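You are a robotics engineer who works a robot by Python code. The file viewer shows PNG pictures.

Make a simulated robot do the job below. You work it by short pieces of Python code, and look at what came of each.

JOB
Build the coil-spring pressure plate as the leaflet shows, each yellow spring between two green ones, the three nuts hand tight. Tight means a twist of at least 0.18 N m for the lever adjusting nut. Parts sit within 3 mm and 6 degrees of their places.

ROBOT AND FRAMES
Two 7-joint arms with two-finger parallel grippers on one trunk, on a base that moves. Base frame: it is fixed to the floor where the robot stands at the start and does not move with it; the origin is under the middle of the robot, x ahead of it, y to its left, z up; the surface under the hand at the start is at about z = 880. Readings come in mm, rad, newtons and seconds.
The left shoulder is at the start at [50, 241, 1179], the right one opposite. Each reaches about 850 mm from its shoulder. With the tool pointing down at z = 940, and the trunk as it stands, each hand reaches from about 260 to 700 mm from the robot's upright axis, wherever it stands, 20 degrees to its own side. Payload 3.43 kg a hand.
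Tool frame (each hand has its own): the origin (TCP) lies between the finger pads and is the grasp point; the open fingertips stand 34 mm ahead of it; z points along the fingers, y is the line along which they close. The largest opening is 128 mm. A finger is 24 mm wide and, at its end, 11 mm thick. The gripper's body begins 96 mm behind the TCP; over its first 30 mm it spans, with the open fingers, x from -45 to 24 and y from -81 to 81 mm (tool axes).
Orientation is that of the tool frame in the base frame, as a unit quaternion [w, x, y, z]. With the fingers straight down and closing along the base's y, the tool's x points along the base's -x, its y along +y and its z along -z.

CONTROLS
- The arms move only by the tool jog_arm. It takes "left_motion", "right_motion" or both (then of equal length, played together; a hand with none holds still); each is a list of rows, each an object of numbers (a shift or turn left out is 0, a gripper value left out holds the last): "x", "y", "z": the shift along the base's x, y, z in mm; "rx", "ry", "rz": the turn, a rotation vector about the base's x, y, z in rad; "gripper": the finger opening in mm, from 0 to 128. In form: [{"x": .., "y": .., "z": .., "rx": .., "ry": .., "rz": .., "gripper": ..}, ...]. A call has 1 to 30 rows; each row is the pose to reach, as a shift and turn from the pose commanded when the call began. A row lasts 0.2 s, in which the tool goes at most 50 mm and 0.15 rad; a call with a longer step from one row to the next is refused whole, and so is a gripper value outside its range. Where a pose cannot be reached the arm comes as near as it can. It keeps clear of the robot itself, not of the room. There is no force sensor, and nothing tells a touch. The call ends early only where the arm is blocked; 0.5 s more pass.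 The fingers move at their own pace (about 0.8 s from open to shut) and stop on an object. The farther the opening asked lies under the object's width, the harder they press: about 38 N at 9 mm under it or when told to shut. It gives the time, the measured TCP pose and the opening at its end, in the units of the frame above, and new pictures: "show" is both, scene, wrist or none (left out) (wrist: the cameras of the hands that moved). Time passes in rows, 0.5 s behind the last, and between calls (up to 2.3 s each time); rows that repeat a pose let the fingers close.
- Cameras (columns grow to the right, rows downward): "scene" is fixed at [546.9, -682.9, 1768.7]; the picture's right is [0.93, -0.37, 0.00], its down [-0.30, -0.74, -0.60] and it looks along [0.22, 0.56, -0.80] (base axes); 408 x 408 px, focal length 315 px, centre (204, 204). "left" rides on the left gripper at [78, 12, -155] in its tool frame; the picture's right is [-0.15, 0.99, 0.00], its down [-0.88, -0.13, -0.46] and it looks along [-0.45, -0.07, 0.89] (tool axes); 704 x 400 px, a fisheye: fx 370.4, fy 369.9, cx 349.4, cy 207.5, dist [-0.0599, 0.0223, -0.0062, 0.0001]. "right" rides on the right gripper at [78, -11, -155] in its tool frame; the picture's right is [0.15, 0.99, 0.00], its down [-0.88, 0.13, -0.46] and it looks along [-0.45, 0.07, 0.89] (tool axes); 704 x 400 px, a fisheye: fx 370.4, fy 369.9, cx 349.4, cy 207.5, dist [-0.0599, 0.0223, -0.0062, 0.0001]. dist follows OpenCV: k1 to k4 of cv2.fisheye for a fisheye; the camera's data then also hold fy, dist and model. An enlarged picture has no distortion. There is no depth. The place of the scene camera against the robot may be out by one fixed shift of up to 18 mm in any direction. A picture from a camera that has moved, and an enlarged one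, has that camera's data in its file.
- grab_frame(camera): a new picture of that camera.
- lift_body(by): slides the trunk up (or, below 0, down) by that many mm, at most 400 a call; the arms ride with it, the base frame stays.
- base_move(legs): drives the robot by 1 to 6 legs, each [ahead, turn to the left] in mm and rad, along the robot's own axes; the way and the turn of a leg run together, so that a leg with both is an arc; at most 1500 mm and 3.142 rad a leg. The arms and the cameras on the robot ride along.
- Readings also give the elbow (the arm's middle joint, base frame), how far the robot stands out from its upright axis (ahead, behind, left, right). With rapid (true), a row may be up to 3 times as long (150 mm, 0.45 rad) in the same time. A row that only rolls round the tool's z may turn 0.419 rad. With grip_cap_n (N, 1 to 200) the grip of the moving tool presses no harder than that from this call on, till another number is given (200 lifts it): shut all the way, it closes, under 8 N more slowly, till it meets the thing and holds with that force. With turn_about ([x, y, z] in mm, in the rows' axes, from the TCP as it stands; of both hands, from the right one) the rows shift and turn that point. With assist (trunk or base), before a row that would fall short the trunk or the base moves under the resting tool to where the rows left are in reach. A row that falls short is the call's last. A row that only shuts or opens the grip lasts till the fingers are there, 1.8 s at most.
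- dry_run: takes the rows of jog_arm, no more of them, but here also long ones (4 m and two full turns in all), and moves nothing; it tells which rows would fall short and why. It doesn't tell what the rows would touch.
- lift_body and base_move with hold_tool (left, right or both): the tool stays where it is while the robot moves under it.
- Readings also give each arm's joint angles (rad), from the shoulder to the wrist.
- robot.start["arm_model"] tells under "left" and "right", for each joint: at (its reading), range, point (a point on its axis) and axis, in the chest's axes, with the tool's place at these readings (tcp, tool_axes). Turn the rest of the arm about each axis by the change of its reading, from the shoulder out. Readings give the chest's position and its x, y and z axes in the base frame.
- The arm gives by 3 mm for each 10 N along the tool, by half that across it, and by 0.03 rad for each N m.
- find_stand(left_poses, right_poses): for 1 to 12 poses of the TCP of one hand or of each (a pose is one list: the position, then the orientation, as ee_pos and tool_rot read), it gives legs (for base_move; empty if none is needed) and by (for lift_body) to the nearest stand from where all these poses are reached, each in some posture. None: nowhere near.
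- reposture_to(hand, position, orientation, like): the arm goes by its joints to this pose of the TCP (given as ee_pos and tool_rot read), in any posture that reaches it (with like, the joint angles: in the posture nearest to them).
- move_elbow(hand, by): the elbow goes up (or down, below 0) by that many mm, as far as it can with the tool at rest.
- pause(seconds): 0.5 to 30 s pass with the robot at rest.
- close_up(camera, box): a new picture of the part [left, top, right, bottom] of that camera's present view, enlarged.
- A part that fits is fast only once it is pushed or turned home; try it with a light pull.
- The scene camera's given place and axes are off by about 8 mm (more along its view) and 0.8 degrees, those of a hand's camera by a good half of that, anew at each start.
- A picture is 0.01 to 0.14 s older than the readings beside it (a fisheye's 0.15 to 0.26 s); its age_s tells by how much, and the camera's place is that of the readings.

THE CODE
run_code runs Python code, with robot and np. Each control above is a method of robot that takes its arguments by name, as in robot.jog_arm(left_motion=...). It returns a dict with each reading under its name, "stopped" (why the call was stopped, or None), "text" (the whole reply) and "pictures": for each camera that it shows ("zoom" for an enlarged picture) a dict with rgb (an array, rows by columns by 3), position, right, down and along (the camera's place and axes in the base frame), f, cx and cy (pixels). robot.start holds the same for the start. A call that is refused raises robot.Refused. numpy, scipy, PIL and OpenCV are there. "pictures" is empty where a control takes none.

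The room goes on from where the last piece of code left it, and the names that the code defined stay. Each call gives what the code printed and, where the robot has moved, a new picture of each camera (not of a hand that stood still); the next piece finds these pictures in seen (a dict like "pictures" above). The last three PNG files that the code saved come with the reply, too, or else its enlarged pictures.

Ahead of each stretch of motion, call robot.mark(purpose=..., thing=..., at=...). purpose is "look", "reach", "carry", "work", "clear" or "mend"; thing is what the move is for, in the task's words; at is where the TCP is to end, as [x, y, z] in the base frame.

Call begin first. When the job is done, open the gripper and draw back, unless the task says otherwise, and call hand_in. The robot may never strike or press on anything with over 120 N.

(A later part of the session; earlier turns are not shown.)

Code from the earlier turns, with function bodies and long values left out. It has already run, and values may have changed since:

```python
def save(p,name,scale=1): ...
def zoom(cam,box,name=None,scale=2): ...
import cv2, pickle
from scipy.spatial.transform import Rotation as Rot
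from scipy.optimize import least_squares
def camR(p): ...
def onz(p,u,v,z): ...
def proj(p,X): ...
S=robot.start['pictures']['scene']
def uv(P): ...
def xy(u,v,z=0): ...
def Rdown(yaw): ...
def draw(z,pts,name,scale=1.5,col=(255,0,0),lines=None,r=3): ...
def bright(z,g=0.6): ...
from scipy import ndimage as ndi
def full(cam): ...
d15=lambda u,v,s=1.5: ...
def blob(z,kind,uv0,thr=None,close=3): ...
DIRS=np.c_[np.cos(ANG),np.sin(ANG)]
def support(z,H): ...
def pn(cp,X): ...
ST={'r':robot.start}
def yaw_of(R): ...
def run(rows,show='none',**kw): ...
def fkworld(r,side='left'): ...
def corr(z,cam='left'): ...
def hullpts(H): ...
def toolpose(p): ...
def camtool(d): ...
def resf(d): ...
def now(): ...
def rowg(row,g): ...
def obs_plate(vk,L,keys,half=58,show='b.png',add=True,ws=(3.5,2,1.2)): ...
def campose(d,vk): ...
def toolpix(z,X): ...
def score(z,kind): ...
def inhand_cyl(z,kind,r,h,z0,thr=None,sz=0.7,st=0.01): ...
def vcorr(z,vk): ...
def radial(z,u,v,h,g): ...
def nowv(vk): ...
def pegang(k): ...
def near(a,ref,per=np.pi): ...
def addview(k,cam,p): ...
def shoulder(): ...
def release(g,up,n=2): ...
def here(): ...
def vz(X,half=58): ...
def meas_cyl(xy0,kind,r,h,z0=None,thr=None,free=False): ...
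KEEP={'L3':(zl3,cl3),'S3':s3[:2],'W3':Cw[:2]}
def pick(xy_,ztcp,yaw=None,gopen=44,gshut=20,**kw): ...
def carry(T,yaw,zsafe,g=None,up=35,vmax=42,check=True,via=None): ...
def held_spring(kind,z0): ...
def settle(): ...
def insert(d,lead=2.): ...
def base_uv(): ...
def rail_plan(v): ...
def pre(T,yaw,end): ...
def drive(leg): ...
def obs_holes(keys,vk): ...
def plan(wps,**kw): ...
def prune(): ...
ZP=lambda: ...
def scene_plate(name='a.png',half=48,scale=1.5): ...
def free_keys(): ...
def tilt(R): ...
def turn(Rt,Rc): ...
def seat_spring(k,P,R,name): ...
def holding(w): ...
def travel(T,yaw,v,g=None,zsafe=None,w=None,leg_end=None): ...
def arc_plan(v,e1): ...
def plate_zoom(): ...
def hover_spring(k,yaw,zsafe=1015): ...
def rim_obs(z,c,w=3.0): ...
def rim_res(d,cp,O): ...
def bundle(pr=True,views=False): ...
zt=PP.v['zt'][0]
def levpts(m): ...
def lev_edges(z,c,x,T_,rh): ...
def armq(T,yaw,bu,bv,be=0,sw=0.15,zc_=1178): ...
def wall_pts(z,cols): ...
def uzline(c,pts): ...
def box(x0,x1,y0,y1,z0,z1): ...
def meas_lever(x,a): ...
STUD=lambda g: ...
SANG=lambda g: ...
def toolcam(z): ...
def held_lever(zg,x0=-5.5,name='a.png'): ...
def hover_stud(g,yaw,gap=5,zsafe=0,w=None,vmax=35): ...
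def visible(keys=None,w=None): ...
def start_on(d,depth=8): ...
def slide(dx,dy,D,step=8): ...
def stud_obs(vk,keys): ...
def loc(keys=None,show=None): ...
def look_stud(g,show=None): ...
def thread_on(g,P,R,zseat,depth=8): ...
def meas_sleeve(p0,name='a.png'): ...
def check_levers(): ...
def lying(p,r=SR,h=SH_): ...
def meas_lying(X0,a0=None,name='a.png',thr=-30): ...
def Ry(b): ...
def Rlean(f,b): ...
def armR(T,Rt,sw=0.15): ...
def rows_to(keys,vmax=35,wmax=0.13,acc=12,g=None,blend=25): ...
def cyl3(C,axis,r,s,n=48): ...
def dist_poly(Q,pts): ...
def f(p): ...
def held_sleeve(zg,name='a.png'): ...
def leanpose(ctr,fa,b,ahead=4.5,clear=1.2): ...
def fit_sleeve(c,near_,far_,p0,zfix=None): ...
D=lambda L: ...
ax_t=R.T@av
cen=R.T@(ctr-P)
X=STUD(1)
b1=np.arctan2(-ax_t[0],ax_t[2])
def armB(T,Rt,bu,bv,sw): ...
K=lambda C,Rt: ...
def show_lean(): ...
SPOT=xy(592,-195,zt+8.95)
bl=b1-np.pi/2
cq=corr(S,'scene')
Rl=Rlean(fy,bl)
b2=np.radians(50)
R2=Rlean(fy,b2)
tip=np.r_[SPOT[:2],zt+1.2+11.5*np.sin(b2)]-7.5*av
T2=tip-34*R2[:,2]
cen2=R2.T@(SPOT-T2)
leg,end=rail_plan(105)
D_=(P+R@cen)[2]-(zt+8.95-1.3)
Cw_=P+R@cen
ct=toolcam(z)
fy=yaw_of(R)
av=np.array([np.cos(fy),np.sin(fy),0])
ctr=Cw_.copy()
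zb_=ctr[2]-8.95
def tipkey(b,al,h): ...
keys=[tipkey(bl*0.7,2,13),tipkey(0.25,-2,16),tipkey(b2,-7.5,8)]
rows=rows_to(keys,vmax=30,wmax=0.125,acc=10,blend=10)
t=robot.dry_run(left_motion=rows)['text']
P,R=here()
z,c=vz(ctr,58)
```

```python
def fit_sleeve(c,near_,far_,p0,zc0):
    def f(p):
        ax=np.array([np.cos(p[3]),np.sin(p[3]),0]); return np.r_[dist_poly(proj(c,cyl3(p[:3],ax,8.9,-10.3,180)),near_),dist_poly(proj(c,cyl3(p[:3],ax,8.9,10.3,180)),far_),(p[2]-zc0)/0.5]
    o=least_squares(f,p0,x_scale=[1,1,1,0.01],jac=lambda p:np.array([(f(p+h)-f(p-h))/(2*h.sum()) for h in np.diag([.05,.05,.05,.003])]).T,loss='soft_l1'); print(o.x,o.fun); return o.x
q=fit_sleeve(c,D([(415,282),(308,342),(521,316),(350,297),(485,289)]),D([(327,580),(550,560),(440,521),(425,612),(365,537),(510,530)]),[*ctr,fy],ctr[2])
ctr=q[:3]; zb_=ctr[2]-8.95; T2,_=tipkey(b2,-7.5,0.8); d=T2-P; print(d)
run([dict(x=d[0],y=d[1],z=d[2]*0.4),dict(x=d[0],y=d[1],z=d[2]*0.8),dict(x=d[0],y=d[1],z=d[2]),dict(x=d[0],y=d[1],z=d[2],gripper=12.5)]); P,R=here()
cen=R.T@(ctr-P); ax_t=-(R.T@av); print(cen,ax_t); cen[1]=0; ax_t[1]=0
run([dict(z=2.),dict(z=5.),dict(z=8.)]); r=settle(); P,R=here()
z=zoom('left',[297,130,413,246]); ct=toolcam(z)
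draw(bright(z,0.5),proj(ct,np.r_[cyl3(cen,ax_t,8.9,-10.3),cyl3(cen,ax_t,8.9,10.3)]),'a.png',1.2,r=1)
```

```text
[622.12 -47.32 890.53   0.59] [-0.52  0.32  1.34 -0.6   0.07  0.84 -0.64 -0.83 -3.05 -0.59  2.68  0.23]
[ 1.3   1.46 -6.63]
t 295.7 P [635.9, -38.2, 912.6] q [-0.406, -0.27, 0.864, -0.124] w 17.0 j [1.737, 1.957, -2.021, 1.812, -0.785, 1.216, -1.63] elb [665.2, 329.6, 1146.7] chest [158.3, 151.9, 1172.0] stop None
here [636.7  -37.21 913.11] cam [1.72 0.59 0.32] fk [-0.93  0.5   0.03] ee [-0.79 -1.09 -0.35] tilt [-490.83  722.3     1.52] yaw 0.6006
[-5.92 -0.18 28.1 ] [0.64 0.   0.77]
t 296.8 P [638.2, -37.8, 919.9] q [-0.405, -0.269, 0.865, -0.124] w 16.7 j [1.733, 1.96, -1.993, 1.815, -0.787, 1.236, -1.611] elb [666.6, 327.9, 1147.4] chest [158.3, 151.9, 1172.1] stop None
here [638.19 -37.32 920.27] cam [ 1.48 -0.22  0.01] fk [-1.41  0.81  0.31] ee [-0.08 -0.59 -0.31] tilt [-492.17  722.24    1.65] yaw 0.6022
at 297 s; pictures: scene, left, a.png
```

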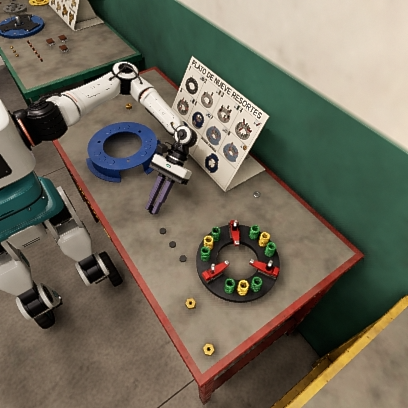

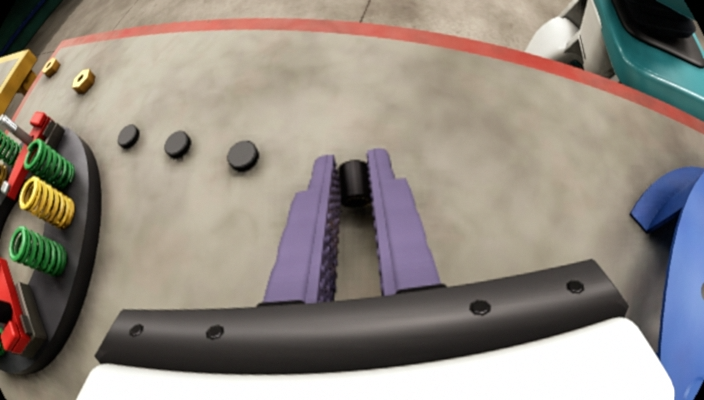

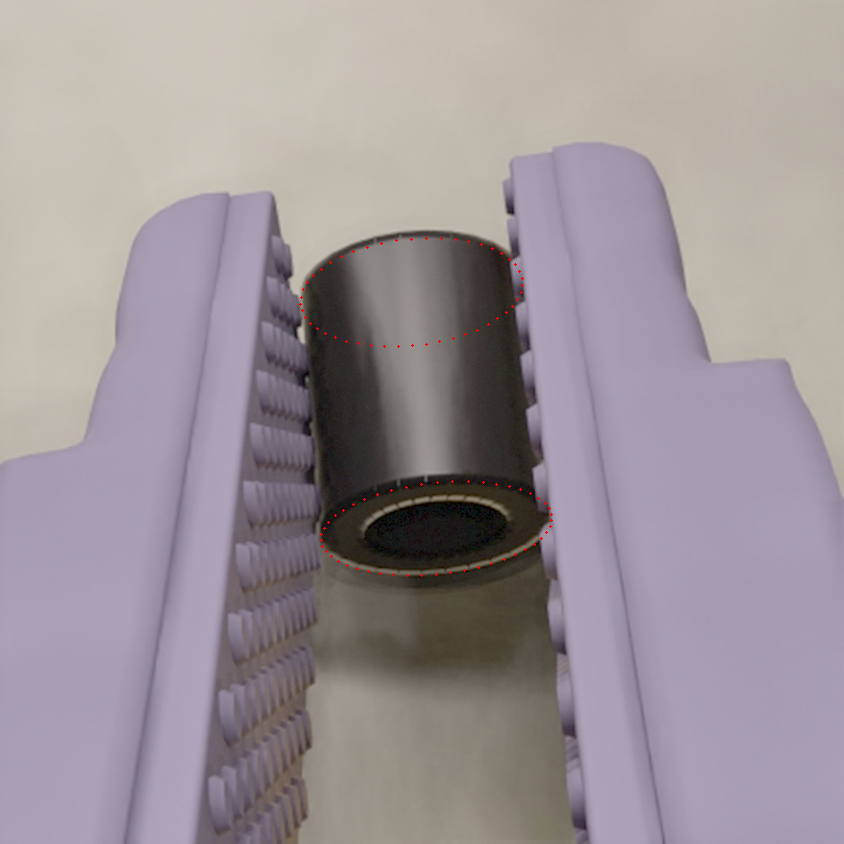

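```python
import inspect
print(here())
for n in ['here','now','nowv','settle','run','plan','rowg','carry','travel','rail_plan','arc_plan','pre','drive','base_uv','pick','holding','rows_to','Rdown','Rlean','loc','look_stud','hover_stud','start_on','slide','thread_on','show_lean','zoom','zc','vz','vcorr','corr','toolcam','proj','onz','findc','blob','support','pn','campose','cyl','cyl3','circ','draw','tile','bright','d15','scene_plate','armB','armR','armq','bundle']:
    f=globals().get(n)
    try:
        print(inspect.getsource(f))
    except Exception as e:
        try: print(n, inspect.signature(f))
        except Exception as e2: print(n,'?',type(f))
print(ST.keys(), KEEP.keys())
```

```text
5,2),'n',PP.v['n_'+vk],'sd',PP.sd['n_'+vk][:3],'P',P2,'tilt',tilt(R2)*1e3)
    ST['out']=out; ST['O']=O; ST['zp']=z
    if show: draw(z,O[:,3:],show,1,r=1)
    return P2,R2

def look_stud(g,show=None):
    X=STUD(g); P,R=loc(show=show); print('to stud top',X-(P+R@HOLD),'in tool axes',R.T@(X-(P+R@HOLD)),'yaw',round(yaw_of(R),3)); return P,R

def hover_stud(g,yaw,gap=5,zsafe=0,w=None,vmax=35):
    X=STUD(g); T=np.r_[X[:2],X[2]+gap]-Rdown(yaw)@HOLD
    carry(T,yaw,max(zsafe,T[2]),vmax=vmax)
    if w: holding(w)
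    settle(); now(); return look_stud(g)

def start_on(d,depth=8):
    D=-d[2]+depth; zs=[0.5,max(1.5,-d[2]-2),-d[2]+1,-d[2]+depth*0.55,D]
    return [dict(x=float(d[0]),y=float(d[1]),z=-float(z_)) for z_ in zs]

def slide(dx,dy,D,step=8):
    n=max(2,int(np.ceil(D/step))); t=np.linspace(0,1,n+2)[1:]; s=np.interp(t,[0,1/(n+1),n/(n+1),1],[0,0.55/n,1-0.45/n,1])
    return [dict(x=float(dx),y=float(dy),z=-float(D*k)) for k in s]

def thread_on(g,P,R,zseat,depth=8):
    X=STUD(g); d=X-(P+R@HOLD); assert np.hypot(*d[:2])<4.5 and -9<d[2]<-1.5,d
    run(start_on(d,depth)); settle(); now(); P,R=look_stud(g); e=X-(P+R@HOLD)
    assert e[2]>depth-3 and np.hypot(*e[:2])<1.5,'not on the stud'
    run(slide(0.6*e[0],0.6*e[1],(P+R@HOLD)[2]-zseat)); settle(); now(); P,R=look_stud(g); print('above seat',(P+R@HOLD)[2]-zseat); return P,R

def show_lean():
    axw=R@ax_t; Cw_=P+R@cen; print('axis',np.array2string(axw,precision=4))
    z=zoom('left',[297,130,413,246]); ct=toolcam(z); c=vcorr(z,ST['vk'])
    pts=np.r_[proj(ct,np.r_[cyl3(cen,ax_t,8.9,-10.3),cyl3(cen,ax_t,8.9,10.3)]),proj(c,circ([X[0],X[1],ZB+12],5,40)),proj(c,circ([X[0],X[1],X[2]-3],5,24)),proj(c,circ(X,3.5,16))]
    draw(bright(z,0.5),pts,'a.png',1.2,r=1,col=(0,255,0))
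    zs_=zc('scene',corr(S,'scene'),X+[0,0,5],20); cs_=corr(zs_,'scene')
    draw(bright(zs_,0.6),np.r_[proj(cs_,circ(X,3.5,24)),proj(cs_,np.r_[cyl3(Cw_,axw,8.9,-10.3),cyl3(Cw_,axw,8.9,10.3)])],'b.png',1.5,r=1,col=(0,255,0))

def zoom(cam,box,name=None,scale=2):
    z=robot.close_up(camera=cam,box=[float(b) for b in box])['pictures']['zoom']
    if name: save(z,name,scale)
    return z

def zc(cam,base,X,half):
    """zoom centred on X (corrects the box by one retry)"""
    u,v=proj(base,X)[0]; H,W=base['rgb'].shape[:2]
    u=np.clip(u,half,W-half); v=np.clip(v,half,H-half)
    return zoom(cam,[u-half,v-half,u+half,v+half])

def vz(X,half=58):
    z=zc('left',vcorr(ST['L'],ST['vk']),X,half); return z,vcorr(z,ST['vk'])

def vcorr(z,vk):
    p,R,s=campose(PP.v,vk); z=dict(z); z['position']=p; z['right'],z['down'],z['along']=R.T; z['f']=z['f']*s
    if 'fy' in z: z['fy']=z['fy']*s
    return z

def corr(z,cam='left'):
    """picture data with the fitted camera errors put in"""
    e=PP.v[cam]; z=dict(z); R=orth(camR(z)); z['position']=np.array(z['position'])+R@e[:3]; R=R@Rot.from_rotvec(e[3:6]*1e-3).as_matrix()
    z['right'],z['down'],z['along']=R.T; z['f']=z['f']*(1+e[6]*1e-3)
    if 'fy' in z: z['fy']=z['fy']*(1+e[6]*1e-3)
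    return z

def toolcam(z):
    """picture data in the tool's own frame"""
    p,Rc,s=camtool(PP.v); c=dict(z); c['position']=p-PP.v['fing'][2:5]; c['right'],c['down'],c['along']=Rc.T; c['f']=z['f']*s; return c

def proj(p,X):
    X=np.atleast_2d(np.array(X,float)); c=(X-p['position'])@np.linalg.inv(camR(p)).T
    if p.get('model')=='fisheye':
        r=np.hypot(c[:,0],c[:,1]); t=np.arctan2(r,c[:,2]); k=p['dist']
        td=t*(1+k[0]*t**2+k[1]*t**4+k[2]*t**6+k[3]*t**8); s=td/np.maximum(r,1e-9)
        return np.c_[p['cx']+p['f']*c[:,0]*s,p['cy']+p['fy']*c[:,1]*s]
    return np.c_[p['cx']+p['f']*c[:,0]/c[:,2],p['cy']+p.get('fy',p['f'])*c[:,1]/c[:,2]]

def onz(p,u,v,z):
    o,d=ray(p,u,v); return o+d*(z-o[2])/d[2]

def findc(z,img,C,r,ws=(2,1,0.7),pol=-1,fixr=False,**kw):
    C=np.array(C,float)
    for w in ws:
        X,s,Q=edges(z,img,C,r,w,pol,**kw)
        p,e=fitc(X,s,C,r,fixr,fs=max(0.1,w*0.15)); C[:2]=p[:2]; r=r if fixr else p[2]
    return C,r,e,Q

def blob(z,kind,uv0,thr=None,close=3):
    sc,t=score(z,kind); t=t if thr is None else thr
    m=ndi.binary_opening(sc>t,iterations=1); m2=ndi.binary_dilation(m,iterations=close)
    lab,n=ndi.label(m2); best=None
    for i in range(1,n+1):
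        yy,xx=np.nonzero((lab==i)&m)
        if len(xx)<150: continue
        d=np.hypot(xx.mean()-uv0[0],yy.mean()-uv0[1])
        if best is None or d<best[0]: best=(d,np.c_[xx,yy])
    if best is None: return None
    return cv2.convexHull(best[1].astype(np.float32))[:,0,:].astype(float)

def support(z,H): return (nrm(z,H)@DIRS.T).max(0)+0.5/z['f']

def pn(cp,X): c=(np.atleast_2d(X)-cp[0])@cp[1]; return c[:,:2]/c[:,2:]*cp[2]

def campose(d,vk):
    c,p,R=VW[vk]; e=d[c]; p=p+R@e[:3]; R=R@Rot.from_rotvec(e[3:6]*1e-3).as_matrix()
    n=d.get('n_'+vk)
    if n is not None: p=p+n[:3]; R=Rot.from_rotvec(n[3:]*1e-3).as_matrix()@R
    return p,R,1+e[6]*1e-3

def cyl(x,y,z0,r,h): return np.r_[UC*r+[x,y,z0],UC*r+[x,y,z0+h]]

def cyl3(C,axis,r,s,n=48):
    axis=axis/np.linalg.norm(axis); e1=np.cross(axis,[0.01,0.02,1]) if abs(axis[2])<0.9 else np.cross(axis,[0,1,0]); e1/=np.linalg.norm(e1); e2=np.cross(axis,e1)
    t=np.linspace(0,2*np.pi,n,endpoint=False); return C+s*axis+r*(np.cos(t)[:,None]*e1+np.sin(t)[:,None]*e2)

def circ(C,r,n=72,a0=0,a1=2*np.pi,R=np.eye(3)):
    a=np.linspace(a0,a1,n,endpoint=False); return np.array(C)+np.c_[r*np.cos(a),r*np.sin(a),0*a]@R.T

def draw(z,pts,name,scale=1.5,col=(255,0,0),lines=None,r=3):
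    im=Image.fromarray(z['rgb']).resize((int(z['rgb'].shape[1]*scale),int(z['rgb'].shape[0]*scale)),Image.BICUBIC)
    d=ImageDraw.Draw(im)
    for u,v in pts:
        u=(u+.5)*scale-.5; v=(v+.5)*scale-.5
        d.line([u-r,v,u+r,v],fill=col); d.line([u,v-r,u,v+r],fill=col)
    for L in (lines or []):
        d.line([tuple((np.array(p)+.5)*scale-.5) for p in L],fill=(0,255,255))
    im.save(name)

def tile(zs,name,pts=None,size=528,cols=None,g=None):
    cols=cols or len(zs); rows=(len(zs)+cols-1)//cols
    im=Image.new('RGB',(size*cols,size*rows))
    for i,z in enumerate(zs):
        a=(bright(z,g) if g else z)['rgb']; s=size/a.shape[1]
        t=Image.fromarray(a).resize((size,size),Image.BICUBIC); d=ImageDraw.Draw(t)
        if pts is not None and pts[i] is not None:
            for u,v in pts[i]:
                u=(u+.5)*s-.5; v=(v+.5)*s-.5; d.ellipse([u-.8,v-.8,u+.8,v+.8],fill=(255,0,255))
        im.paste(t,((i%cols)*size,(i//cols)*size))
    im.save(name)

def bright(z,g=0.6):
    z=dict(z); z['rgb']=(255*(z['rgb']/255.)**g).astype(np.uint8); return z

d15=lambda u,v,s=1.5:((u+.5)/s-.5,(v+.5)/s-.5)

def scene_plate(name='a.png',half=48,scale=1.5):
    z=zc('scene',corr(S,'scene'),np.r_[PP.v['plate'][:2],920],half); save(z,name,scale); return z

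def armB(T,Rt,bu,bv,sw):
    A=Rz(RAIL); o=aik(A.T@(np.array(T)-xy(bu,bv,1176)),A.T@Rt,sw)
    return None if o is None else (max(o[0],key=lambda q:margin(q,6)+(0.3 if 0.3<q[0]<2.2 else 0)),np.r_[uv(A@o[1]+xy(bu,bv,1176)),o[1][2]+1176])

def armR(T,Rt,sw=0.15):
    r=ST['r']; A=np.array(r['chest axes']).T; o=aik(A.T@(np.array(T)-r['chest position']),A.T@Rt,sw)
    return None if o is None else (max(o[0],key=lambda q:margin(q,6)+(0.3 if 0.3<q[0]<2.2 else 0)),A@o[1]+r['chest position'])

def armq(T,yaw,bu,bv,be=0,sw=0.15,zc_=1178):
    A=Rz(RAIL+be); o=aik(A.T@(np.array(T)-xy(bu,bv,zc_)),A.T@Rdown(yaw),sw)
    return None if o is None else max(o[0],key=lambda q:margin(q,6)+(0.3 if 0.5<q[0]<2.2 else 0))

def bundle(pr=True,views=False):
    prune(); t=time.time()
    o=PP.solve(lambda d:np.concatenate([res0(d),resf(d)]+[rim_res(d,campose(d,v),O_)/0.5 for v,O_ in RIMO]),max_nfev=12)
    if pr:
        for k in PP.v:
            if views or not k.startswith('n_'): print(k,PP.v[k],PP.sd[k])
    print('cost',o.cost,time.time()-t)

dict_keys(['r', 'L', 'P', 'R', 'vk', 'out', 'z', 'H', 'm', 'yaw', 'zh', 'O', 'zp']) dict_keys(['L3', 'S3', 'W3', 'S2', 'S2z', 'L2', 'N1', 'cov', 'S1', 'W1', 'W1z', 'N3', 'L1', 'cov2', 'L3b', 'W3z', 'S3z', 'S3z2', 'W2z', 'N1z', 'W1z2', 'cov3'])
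at 297 s; pictures: none, as the robot has not moved
```

```python
ax_t=np.array([np.cos(b2),0,np.sin(b2)]); cen=cen+0.3*ax_t
X=STUD(1); Rs_=Rlean(-0.2,b2-np.pi/2); HOLD=cen+10.5*ax_t
P,R=nowv(ST['vk']); C0=P+R@cen; print(C0)
keys=[K(C0+[0,0,45],Rlean(0.58,b2-0.1)),K(np.r_[C0[:2]*0.6+X[:2]*0.4,1025],Rlean(0.25,0.15)),K(X+[0,0,55],Rs_),K(X+[0,0,17.5],Rs_)]
rows=rows_to(keys,vmax=33,wmax=0.12); print(len(rows))
t=robot.dry_run(left_motion=rows)['text']; print(t)
if t.startswith('every row is in reach'):
    robot.mark(purpose='carry',thing='black sleeve',at=[float(a) for a in keys[-1][0]])
    run(rows); holding(16.7); settle(); now(); P,R=look_stud(1); show_lean()
```

```text
[623.26 -47.47 897.7 ]
19
every row is in reach
t 301.4 P [699.0, -328.6, 1004.9] q [0.34, 0.096, 0.935, -0.035] w 11.9 j [1.747, 0.759, -1.808, 1.452, -2.11, 1.635, -1.337] elb [655.5, -17.5, 1213.4] chest [157.6, 151.1, 1175.1] stop None
Traceback (most recent call last):
  File "code108", line 10, in <module>
    run(rows); holding(16.7); settle(); now(); P,R=look_stud(1); show_lean()
               ~~~~~~~^^^^^^
  File "code48", line 4, in holding
    ww=ST['r']['left_width']; assert abs(ww-w)<1.6, 'part lost: width %s'%ww
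                                     ^^^^^^^^^^^^^
AssertionError: part lost: width 11.9
at 301 s; pictures: scene, left
```

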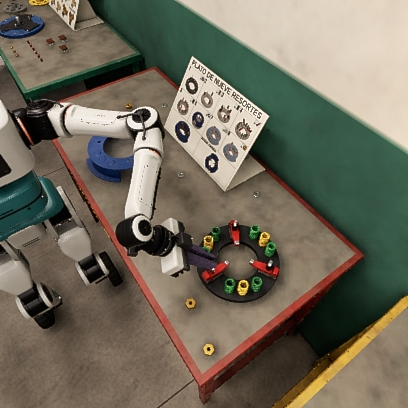

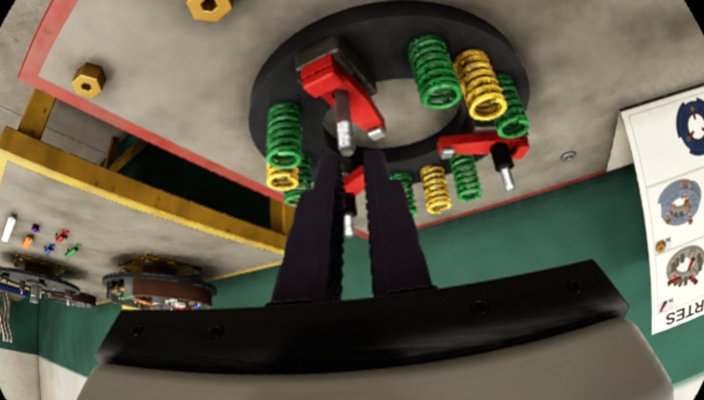

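```python
Sx=full('scene'); Rr_=full('right')
z1=zoom('scene',[110,150,230,270],'a.png',1.5)
z2=zoom('scene',[150,210,300,360],'b.png',1.5)
save(Rr_,'c.png',1.5)
print(proj(corr(Sx,'scene'),C0))
```

```text
[[152.65 210.12]]
at 301 s; pictures: a.png, b.png, c.png
```

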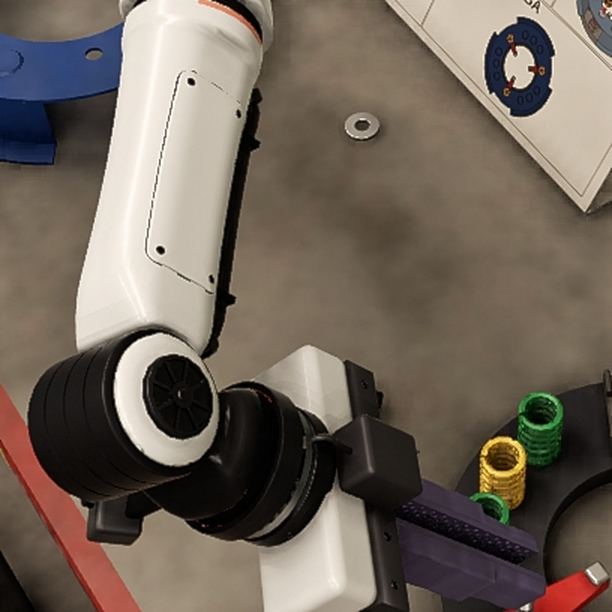

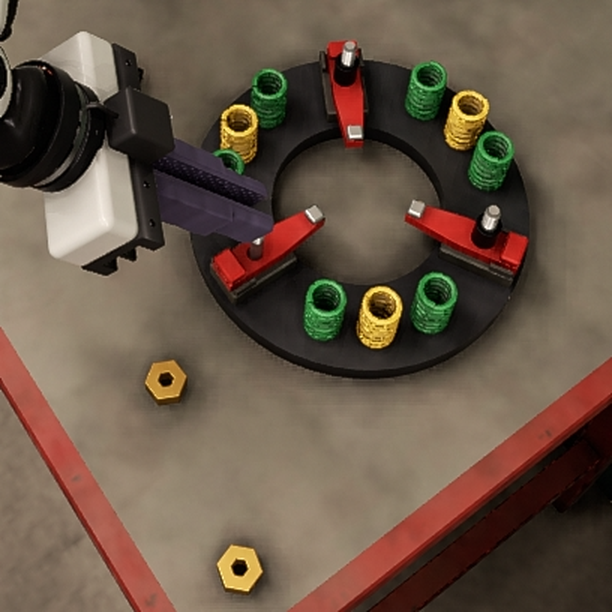

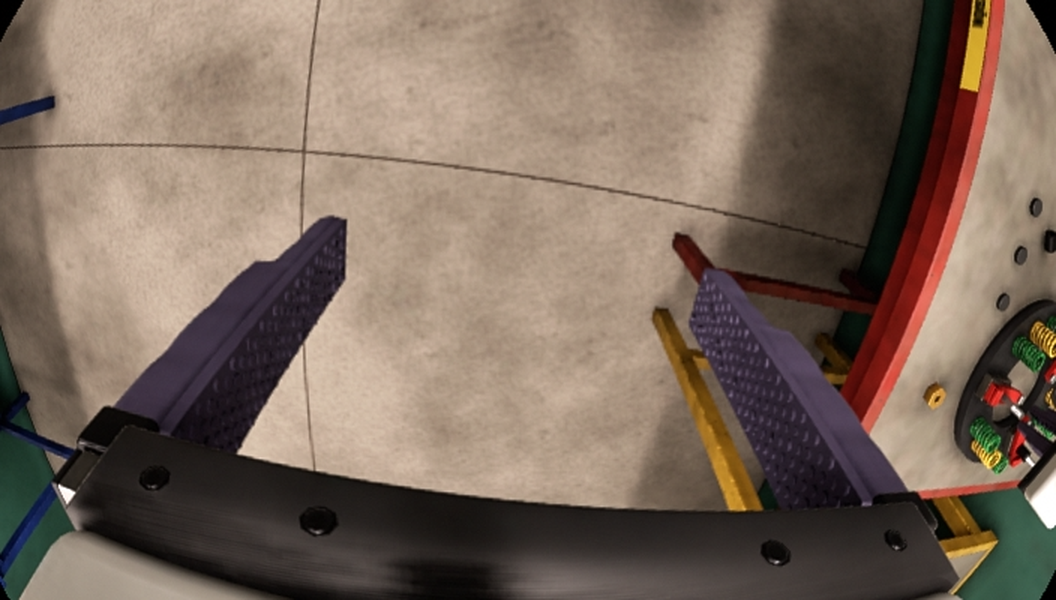

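```python
z=zoom('right',[640,120,704,220]); save(bright(z,0.6),'a.png',1.3); KEEP['lost']=z
c=corr(Rr_,'right')
for u,v in [(1049,241),(1036,207),(1021,255),(1003,301)]:
    Pq=onz(c,*d15(u,v),zt+(9 if u==1049 else 3)); print(Pq,uv(Pq), proj(corr(Sx,'scene'),Pq))
```

```text
[ 677.76 -151.16  891.52] [ 622.1  -308.56] [[178.09 230.84]]
[ 626.52 -134.33  885.52] [ 576.35 -279.98] [[161.45 232.54]]
[ 641.16 -191.52  885.52] [ 576.92 -339.01] [[171.2  245.73]]
[ 653.39 -248.82  885.52] [ 575.12 -397.57] [[180.78 259.98]]
at 301 s; pictures: a.png
```

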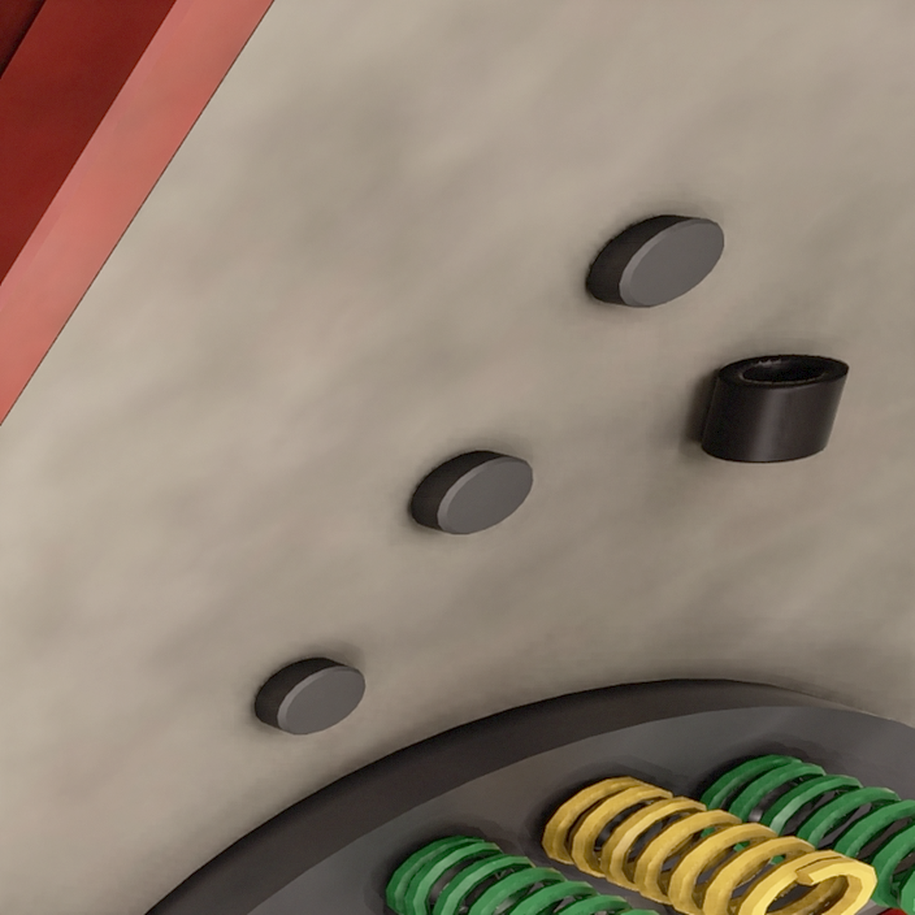

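```python
c=corr(Rr_,'right'); Xs=np.array([680,-151,zt+9]); u,v=proj(c,Xs)[0]; print(u,v,c['position'],uv(c['position']))
z=zoom('right',[684,150,704,172]); save(bright(z,0.45),'a.png',1.3); KEEP['lost2']=z; print(z['f'],z['rgb'].shape)
```

```text
699.6100441454246 160.9663016790801 [  75.03 -283.44 1281.94] [   5.21 -293.16]
2626.2 (704, 704, 3)
at 301 s; pictures: a.png
```

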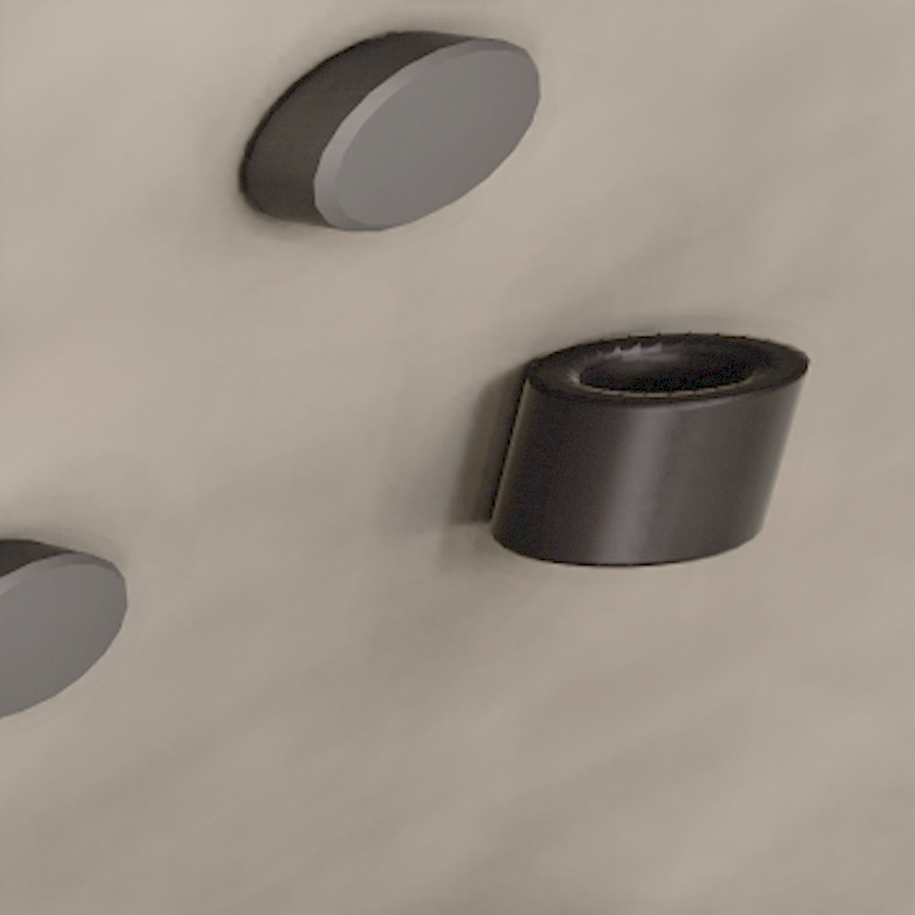

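```python
z=KEEP['lost2']; c=corr(z,'right')
H=blob(z,'k',[500,345],thr=-40,close=6)
g=ndi.gaussian_filter(z['rgb'].astype(float),(1,1,0)); m=(g[...,2]/g[...,1]>0.97)&(g.mean(2)<110); m[:240]=0; m[:,:375]=0; m=ndi.binary_opening(m,iterations=2)
yy,xx=np.nonzero(m); H=cv2.convexHull(np.c_[xx,yy].astype(np.float32))[:,0,:].astype(float); mm=support(z,H)
cp=(np.array(c['position']),camR(c),c['f']/z['f'])
os_=[least_squares(lambda p:((pn(cp,lying(p))@DIRS.T).max(0)-mm)/0.001,[678,-151,a],loss='cauchy') for a in (1.6,1.9,2.2)]
o=min(os_,key=lambda o:o.cost); print(o.x,o.cost,uv(np.r_[o.x[:2],0])); LS=o.x
draw(bright(z,0.5),proj(c,lying(o.x)),'a.png',1.2,r=1)
for f_ in (2.6,2.8,2.95,3.1,3.3):
    for b_ in (np.pi/2,1.3):
        Rt=Rlean(f_,b_); o=armR(X+[0,0,-8]-Rt@[0,0,26],Rt); print(f_,round(b_,2),None if o is None else (np.round(o[0],2),np.round(np.r_[uv(o[1]),o[1][2]])))
o=armR(np.r_[LS[:2],918],Rdown(LS[2])); print(o)
```

```text
[ 676.49 -150.25    2.01] 33.48454534742734 [ 621.08 -307.36]
2.6 1.57 (array([ 1.21,  0.83, -1.79,  1.71,  2.89,  1.74,  2.01]), array([ 647., -146., 1093.]))
2.6 1.3 (array([ 1.39,  0.9 , -1.8 ,  1.81, -3.04,  1.64,  1.94]), array([ 662., -142., 1132.]))
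2.8 1.57 (array([ 1.25,  0.67, -1.81,  1.53,  3.04,  1.9 ,  2.03]), array([ 609., -179., 1091.]))
2.8 1.3 (array([ 1.4 ,  0.74, -1.8 ,  1.65, -2.92,  1.8 ,  1.99]), array([ 627., -176., 1131.]))
2.95 1.57 (array([ 1.27,  0.55, -1.8 ,  1.36, -3.14,  1.97,  2.04]), array([ 578., -199., 1089.]))
2.95 1.3 (array([ 1.41,  0.63, -1.79,  1.48, -2.83,  1.89,  2.02]), array([ 598., -197., 1128.]))
3.1 1.57 (array([ 1.27,  0.43, -1.79,  1.15, -3.05,  2.01,  2.04]), array([ 544., -215., 1086.]))
3.1 1.3 (array([ 1.41,  0.51, -1.78,  1.29, -2.76,  1.94,  2.04]), array([ 567., -214., 1125.]))
3.3 1.57 (array([ 1.27,  0.23, -1.78,  0.75, -2.96,  1.99,  2.02]), array([ 485., -230., 1079.]))
3.3 1.3 (array([ 1.4 ,  0.35, -1.76,  0.95, -2.68,  1.97,  2.04]), array([ 519., -232., 1119.]))
(array([ 1.91,  1.32, -2.03,  1.78, -1.52,  1.42,  0.63]), array([ 713.09,  144.97, 1197.67]))
at 301 s; pictures: a.png
```

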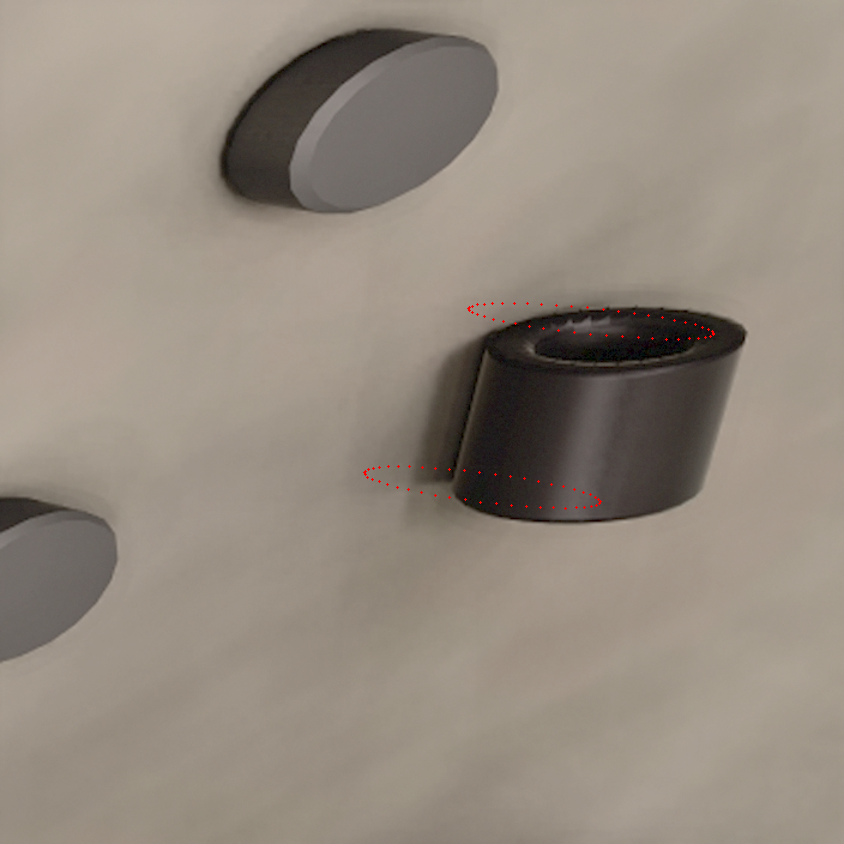

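```python
near_=np.array([d15(*p,1.2) for p in [(485,350),(745,334),(640,308),(600,376),(530,320),(700,364),(520,370),(710,314)]])
far_=np.array([d15(*p,1.2) for p in [(455,494),(575,521),(500,515),(660,512),(700,493)]])
best=[]
for a in (2.0,2.2,2.4):
    def f(p):
        ax=np.array([np.cos(p[2]),np.sin(p[2]),0]); C=np.r_[p[:2],p[3]]
        return np.r_[dist_poly(proj(c,cyl3(C,ax,8.9,10.5,180)),near_),dist_poly(proj(c,cyl3(C,ax,8.9,-10.5,180)),far_),(p[3]-zt-9)/0.3]
    o=least_squares(f,[680,-151,a,zt+9],jac=lambda p:np.array([(f(p+h)-f(p-h))/(2*h.sum()) for h in np.diag([.05,.05,.003,.05])]).T); print(o.x,o.cost); best.append(o)
o=min(best,key=lambda o:o.cost); LS=o.x[:3]
draw(bright(z,0.5),proj(c,lying(LS)),'a.png',1.2,r=1)
am=robot.start['arm_model']['left']; print([ (j['range']) for j in am['joints']] if 'joints' in am else am)
```

```text
[ 685.35 -148.05    2.41  891.23] 13.586330926877299
[ 685.36 -148.05    2.41  891.23] 13.586449648239546
[ 685.35 -148.05    2.41  891.23] 13.586285923348711
{'at': [2.17939, 0.66026, -1.66225, 1.4584, -1.113, 1.89962, -2.28778], 'range': [[-1.15192, 2.96706], [-0.40143, 2.56563], [-2.56563, 2.56563], [0.03491, 2.51327], [-2.86234, 2.86234], [-2.00713, 2.00713], [-3.00197, 3.00197]], 'point': [[50.0, 176.7, 0.0], [50.0, 241.1, 0.0], [110.3, 298.2, 42.0], [262.0, 415.5, 145.5], [333.3, 361.0, 184.9], [460.3, 215.6, 250.8], [460.3, 215.6, 195.8]], 'axis': [[0.0, -1.0, 0.0], [-0.5718, 0.0, 0.8204], [-0.648, -0.6133, -0.4516], [0.5234, 0.0722, -0.849], [-0.6225, 0.7128, -0.3231], [0.7533, 0.6577, -0.0003], [0.0001, 0.0004, 1.0]], 'slides': [False, False, False, False, False, False, False], 'tcp': [460.3, 215.5, 14.8], 'tool_axes': [[-1.0, -0.0007, 0.0001], [-0.0007, 1.0, -0.0004], [-0.0001, -0.0004, -1.0]]}
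at 301 s; pictures: a.png
```

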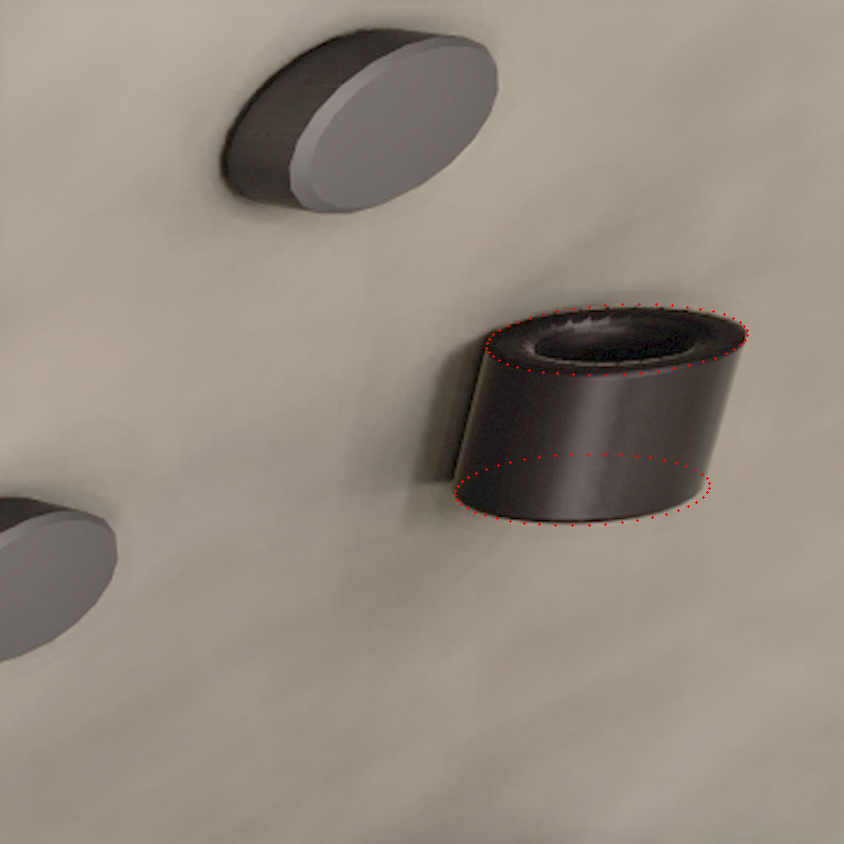

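```python
def dry(keys):
    P,R=nowv(ST['vk']); rows=[]
    for T,Rt in keys:
        w=Rot.from_matrix(Rt@R.T).as_rotvec(); rows.append(dict(zip(['x','y','z','rx','ry','rz'],map(float,np.r_[T-P,w]))))
    return robot.dry_run(left_motion=rows)
settle_=None
P,R=here()
Lp=np.r_[690,-147,zt+9]
for b1,f_ in [(0,2.95),(0,3.2),(0,2.6),(-0.2,2.95)]:
    cc=np.array([0,0,26.]); Rp=Rlean(2.41,b1); Rf=Rlean(f_,b1+np.pi/2)
    keys=[(Lp+[0,0,150]-Rdown(1.0)@cc,Rdown(1.0)),(Lp+[0,0,60]-Rp@cc,Rp),(Lp-Rp@cc,Rp),(Lp+[0,0,100]-Rp@cc,Rp),(X+[-20,60,40]-Rlean(2.7,0.8)@cc,Rlean(2.7,0.8)),(X+[0,0,25]-Rf@cc,Rf),(X+[0,0,-10]-Rf@cc,Rf)]
    d=dry(keys); print(b1,f_,d['text'][:700]); 
    for sw in (0.15,0.5,0.8): 
        o=armR(keys[-1][0],Rf,sw); print('   ',sw,np.round(o[0],2),np.round(np.r_[uv(o[1]),o[1][2]]))
```

```text
here [ 698.96 -328.6  1005.18] cam [1.01 0.7  0.64] fk [-0.88 -0.65 -0.31] ee [-0.14 -0.06 -0.33] tilt [-141.23 -685.57   -0.06] yaw -0.2034
0 2.95 left hand would fall short: row 6, 7 (row 6: joint 4 at its end (1 is at the shoulder); short by 30.0 mm and 2.234 rad; another posture of the arm reaches the last pose; with assist the robot looks for a place from which the rows are in reach)
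    0.15 [ 1.27  0.55 -1.8   1.35 -3.14  1.97  2.04] [ 578. -199. 1088.]
    0.5 [ 1.49  0.46 -2.19  1.35 -2.78  1.93  2.28] [ 556. -222. 1140.]
    0.8 [ 1.63  0.33 -2.48  1.35 -2.49  1.83  2.45] [ 522. -236. 1178.]
0 3.2 left hand would fall short: row 6, 7 (row 6: the arm is stretched; short by 39.0 mm and 2.775 rad; another posture of the arm reaches the last pose; with assist the robot looks for a place from which the rows are in reach)
    0.15 [ 1.27  0.34 -1.78  0.96 -3.    2.01  2.04] [ 517. -223. 1082.]
    0.5 [ 1.42  0.28 -2.14  0.96 -2.62  1.96  2.2 ] [ 501. -237. 1120.]
    0.8 [ 1.53  0.19 -2.44  0.96 -2.32  1.87  2.32] [ 477. -245. 1147.]
0 2.6 every row is in reach
    0.15 [ 1.21  0.83 -1.79  1.7   2.89  1.74  2.01] [ 647. -146. 1092.]
    0.5 [ 1.53  0.71 -2.25  1.7  -3.12  1.77  2.28] [ 623. -182. 1153.]
    0.8 [ 1.72  0.55 -2.56  1.7  -2.88  1.74  2.51] [ 585. -208. 1198.]
-0.2 2.95 left hand would fall short: row 6, 7 (row 6: joint 3, 7 at its end (1 is at the shoulder); short by 14.0 mm and 1.134 rad; another posture of the arm reaches the last pose; with assist the robot looks for a place from which the rows are in reach)
    0.15 [ 1.37  0.61 -1.79  1.46 -2.91  1.91  2.03] [ 593. -198. 1117.]
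    0.5 [ 1.61  0.51 -2.19  1.46 -2.59  1.82  2.26] [ 570. -217. 1176.]
    0.8 [ 1.77  0.38 -2.49  1.46 -2.33  1.69  2.42] [ 535. -229. 1218.]
at 301 s; pictures: scene
```

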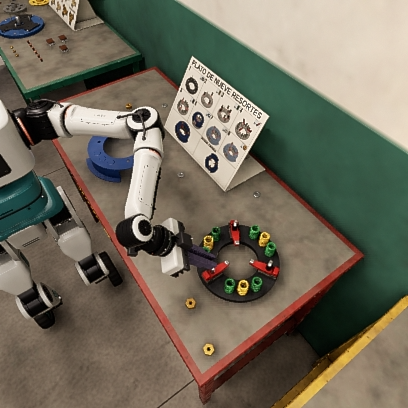

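```python
b1=-0.175; Rp=Rlean(2.41,b1); cen=np.array([0,0,27.5])
keys=[(np.array([705,-260,1035.]),Rdown(0.9)),(Lp+[0,0,42]-Rp@cen,Rp)]
rows=rows_to(keys,vmax=40,wmax=0.14,g=36); print(len(rows))
t=robot.dry_run(left_motion=rows)['text']; print(t)
if t.startswith('every row is in reach'):
    robot.mark(purpose='mend',thing='black sleeve',at=[float(a) for a in keys[-1][0]])
    run(rows); settle(); P,R=here(); ST['yaw']=2.41
    LS=meas_lying(Lp,2.41); save(ST['L'],'b.png',1.5)
```

```text
24
every row is in reach
t 306.5 P [692.4, -151.9, 959.9] q [-0.027, 0.932, -0.353, -0.081] w 36.2 j [1.6, 1.26, -1.546, 1.538, -1.428, 1.728, 0.888] elb [716.2, 122.5, 1175.8] chest [157.7, 149.4, 1173.2] stop None
here [ 692.89 -152.31  960.33] cam [ 0.56  1.09 -0.  ] fk [-0.24 -1.35  0.4 ] ee [-0.31  0.27 -0.4 ] tilt [110.48 132.68  -0.51] yaw 2.413
lying [ 689.86 -146.21    2.38] 0.509345620238392 [np.float64(4.4)]
at 307 s; pictures: scene, left, a.png, b.png
```

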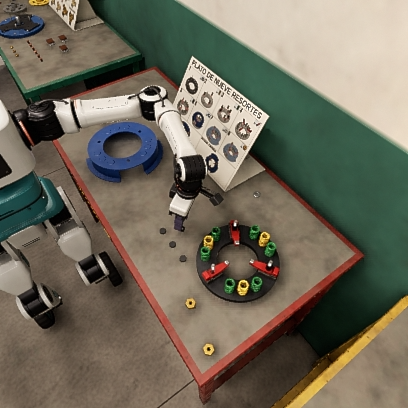

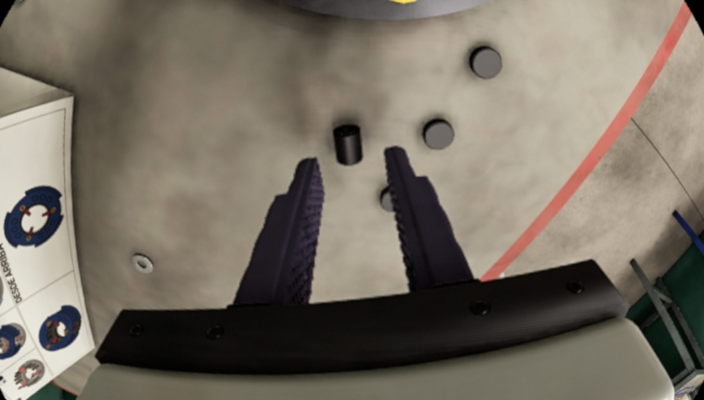

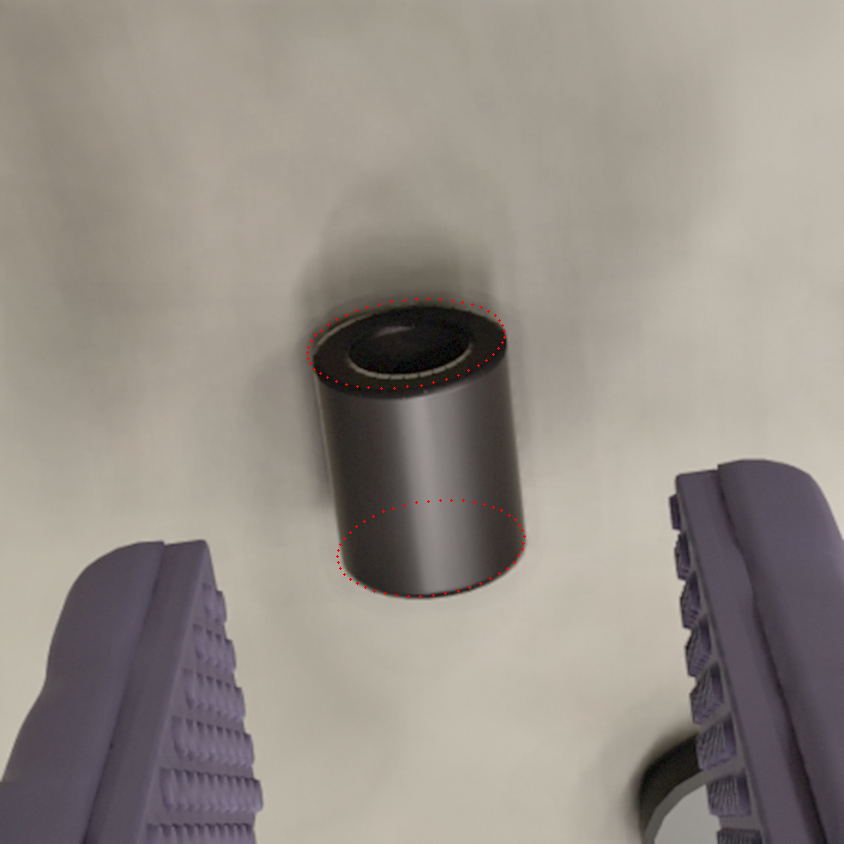

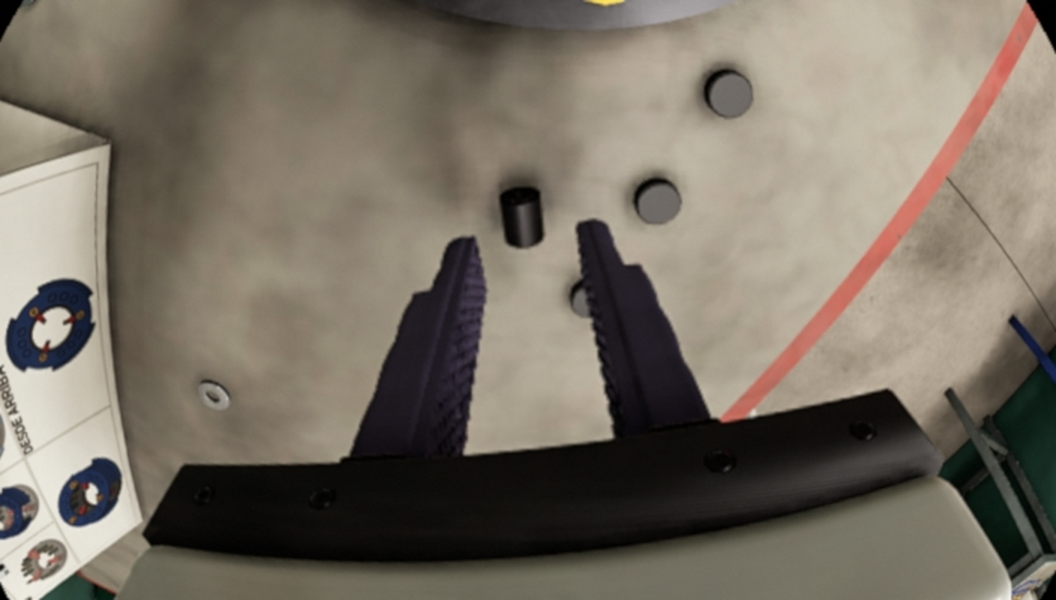

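```python
fa=LS[2]; Rp=Rlean(fa,b1); ctr=np.r_[LS[:2]+0.4*np.array([np.cos(fa),np.sin(fa)]),891.0]; cen=np.array([0,0,27.3]); T=ctr-Rp@cen; print(T)
robot.mark(purpose='mend',thing='black sleeve',at=[float(a) for a in T])
rows=rows_to([(T+[0,0,18],Rp),(T,Rp)],vmax=20,acc=8)
rows+=[rowg(rows[-1],14)]
run(rows); settle(); P,R=here()
print('sleeve in tool',R.T@(ctr-P),'low corner',min((P+R@[s,0,34])[2] for s in (-11.5,11.5))-zt)
ax_t=R.T@np.array([np.cos(fa),np.sin(fa),0]); cen=R.T@(ctr-P); cen[1]=0; ax_t[1]=0; print(ax_t)
z=zoom('left',[297,120,413,236]); ct=toolcam(z)
draw(bright(z,0.5),proj(ct,np.r_[cyl3(cen,ax_t,8.9,-10.3),cyl3(cen,ax_t,8.9,10.3)]),'a.png',1.2,r=1,col=(0,255,0))
```

```text
[ 693.   -149.22  917.88]
t 309.1 P [693.4, -148.3, 918.9] q [-0.034, 0.925, -0.371, -0.081] w 17.2 j [1.52, 1.262, -1.574, 1.541, -1.457, 1.637, 0.843] elb [712.8, 122.1, 1166.0] chest [157.7, 149.3, 1173.2] stop None
here [ 693.63 -148.64  919.07] cam [0.45 1.59 0.05] fk [-0.3  -1.78  0.08] ee [-0.15  0.19 -0.13] tilt [124.44 124.74   0.36] yaw 2.3805
sleeve in tool [ 0.19  0.95 28.47] low corner 1.0650008053736428
[-0.98  0.    0.18]
at 310 s; pictures: scene, left, a.png
```

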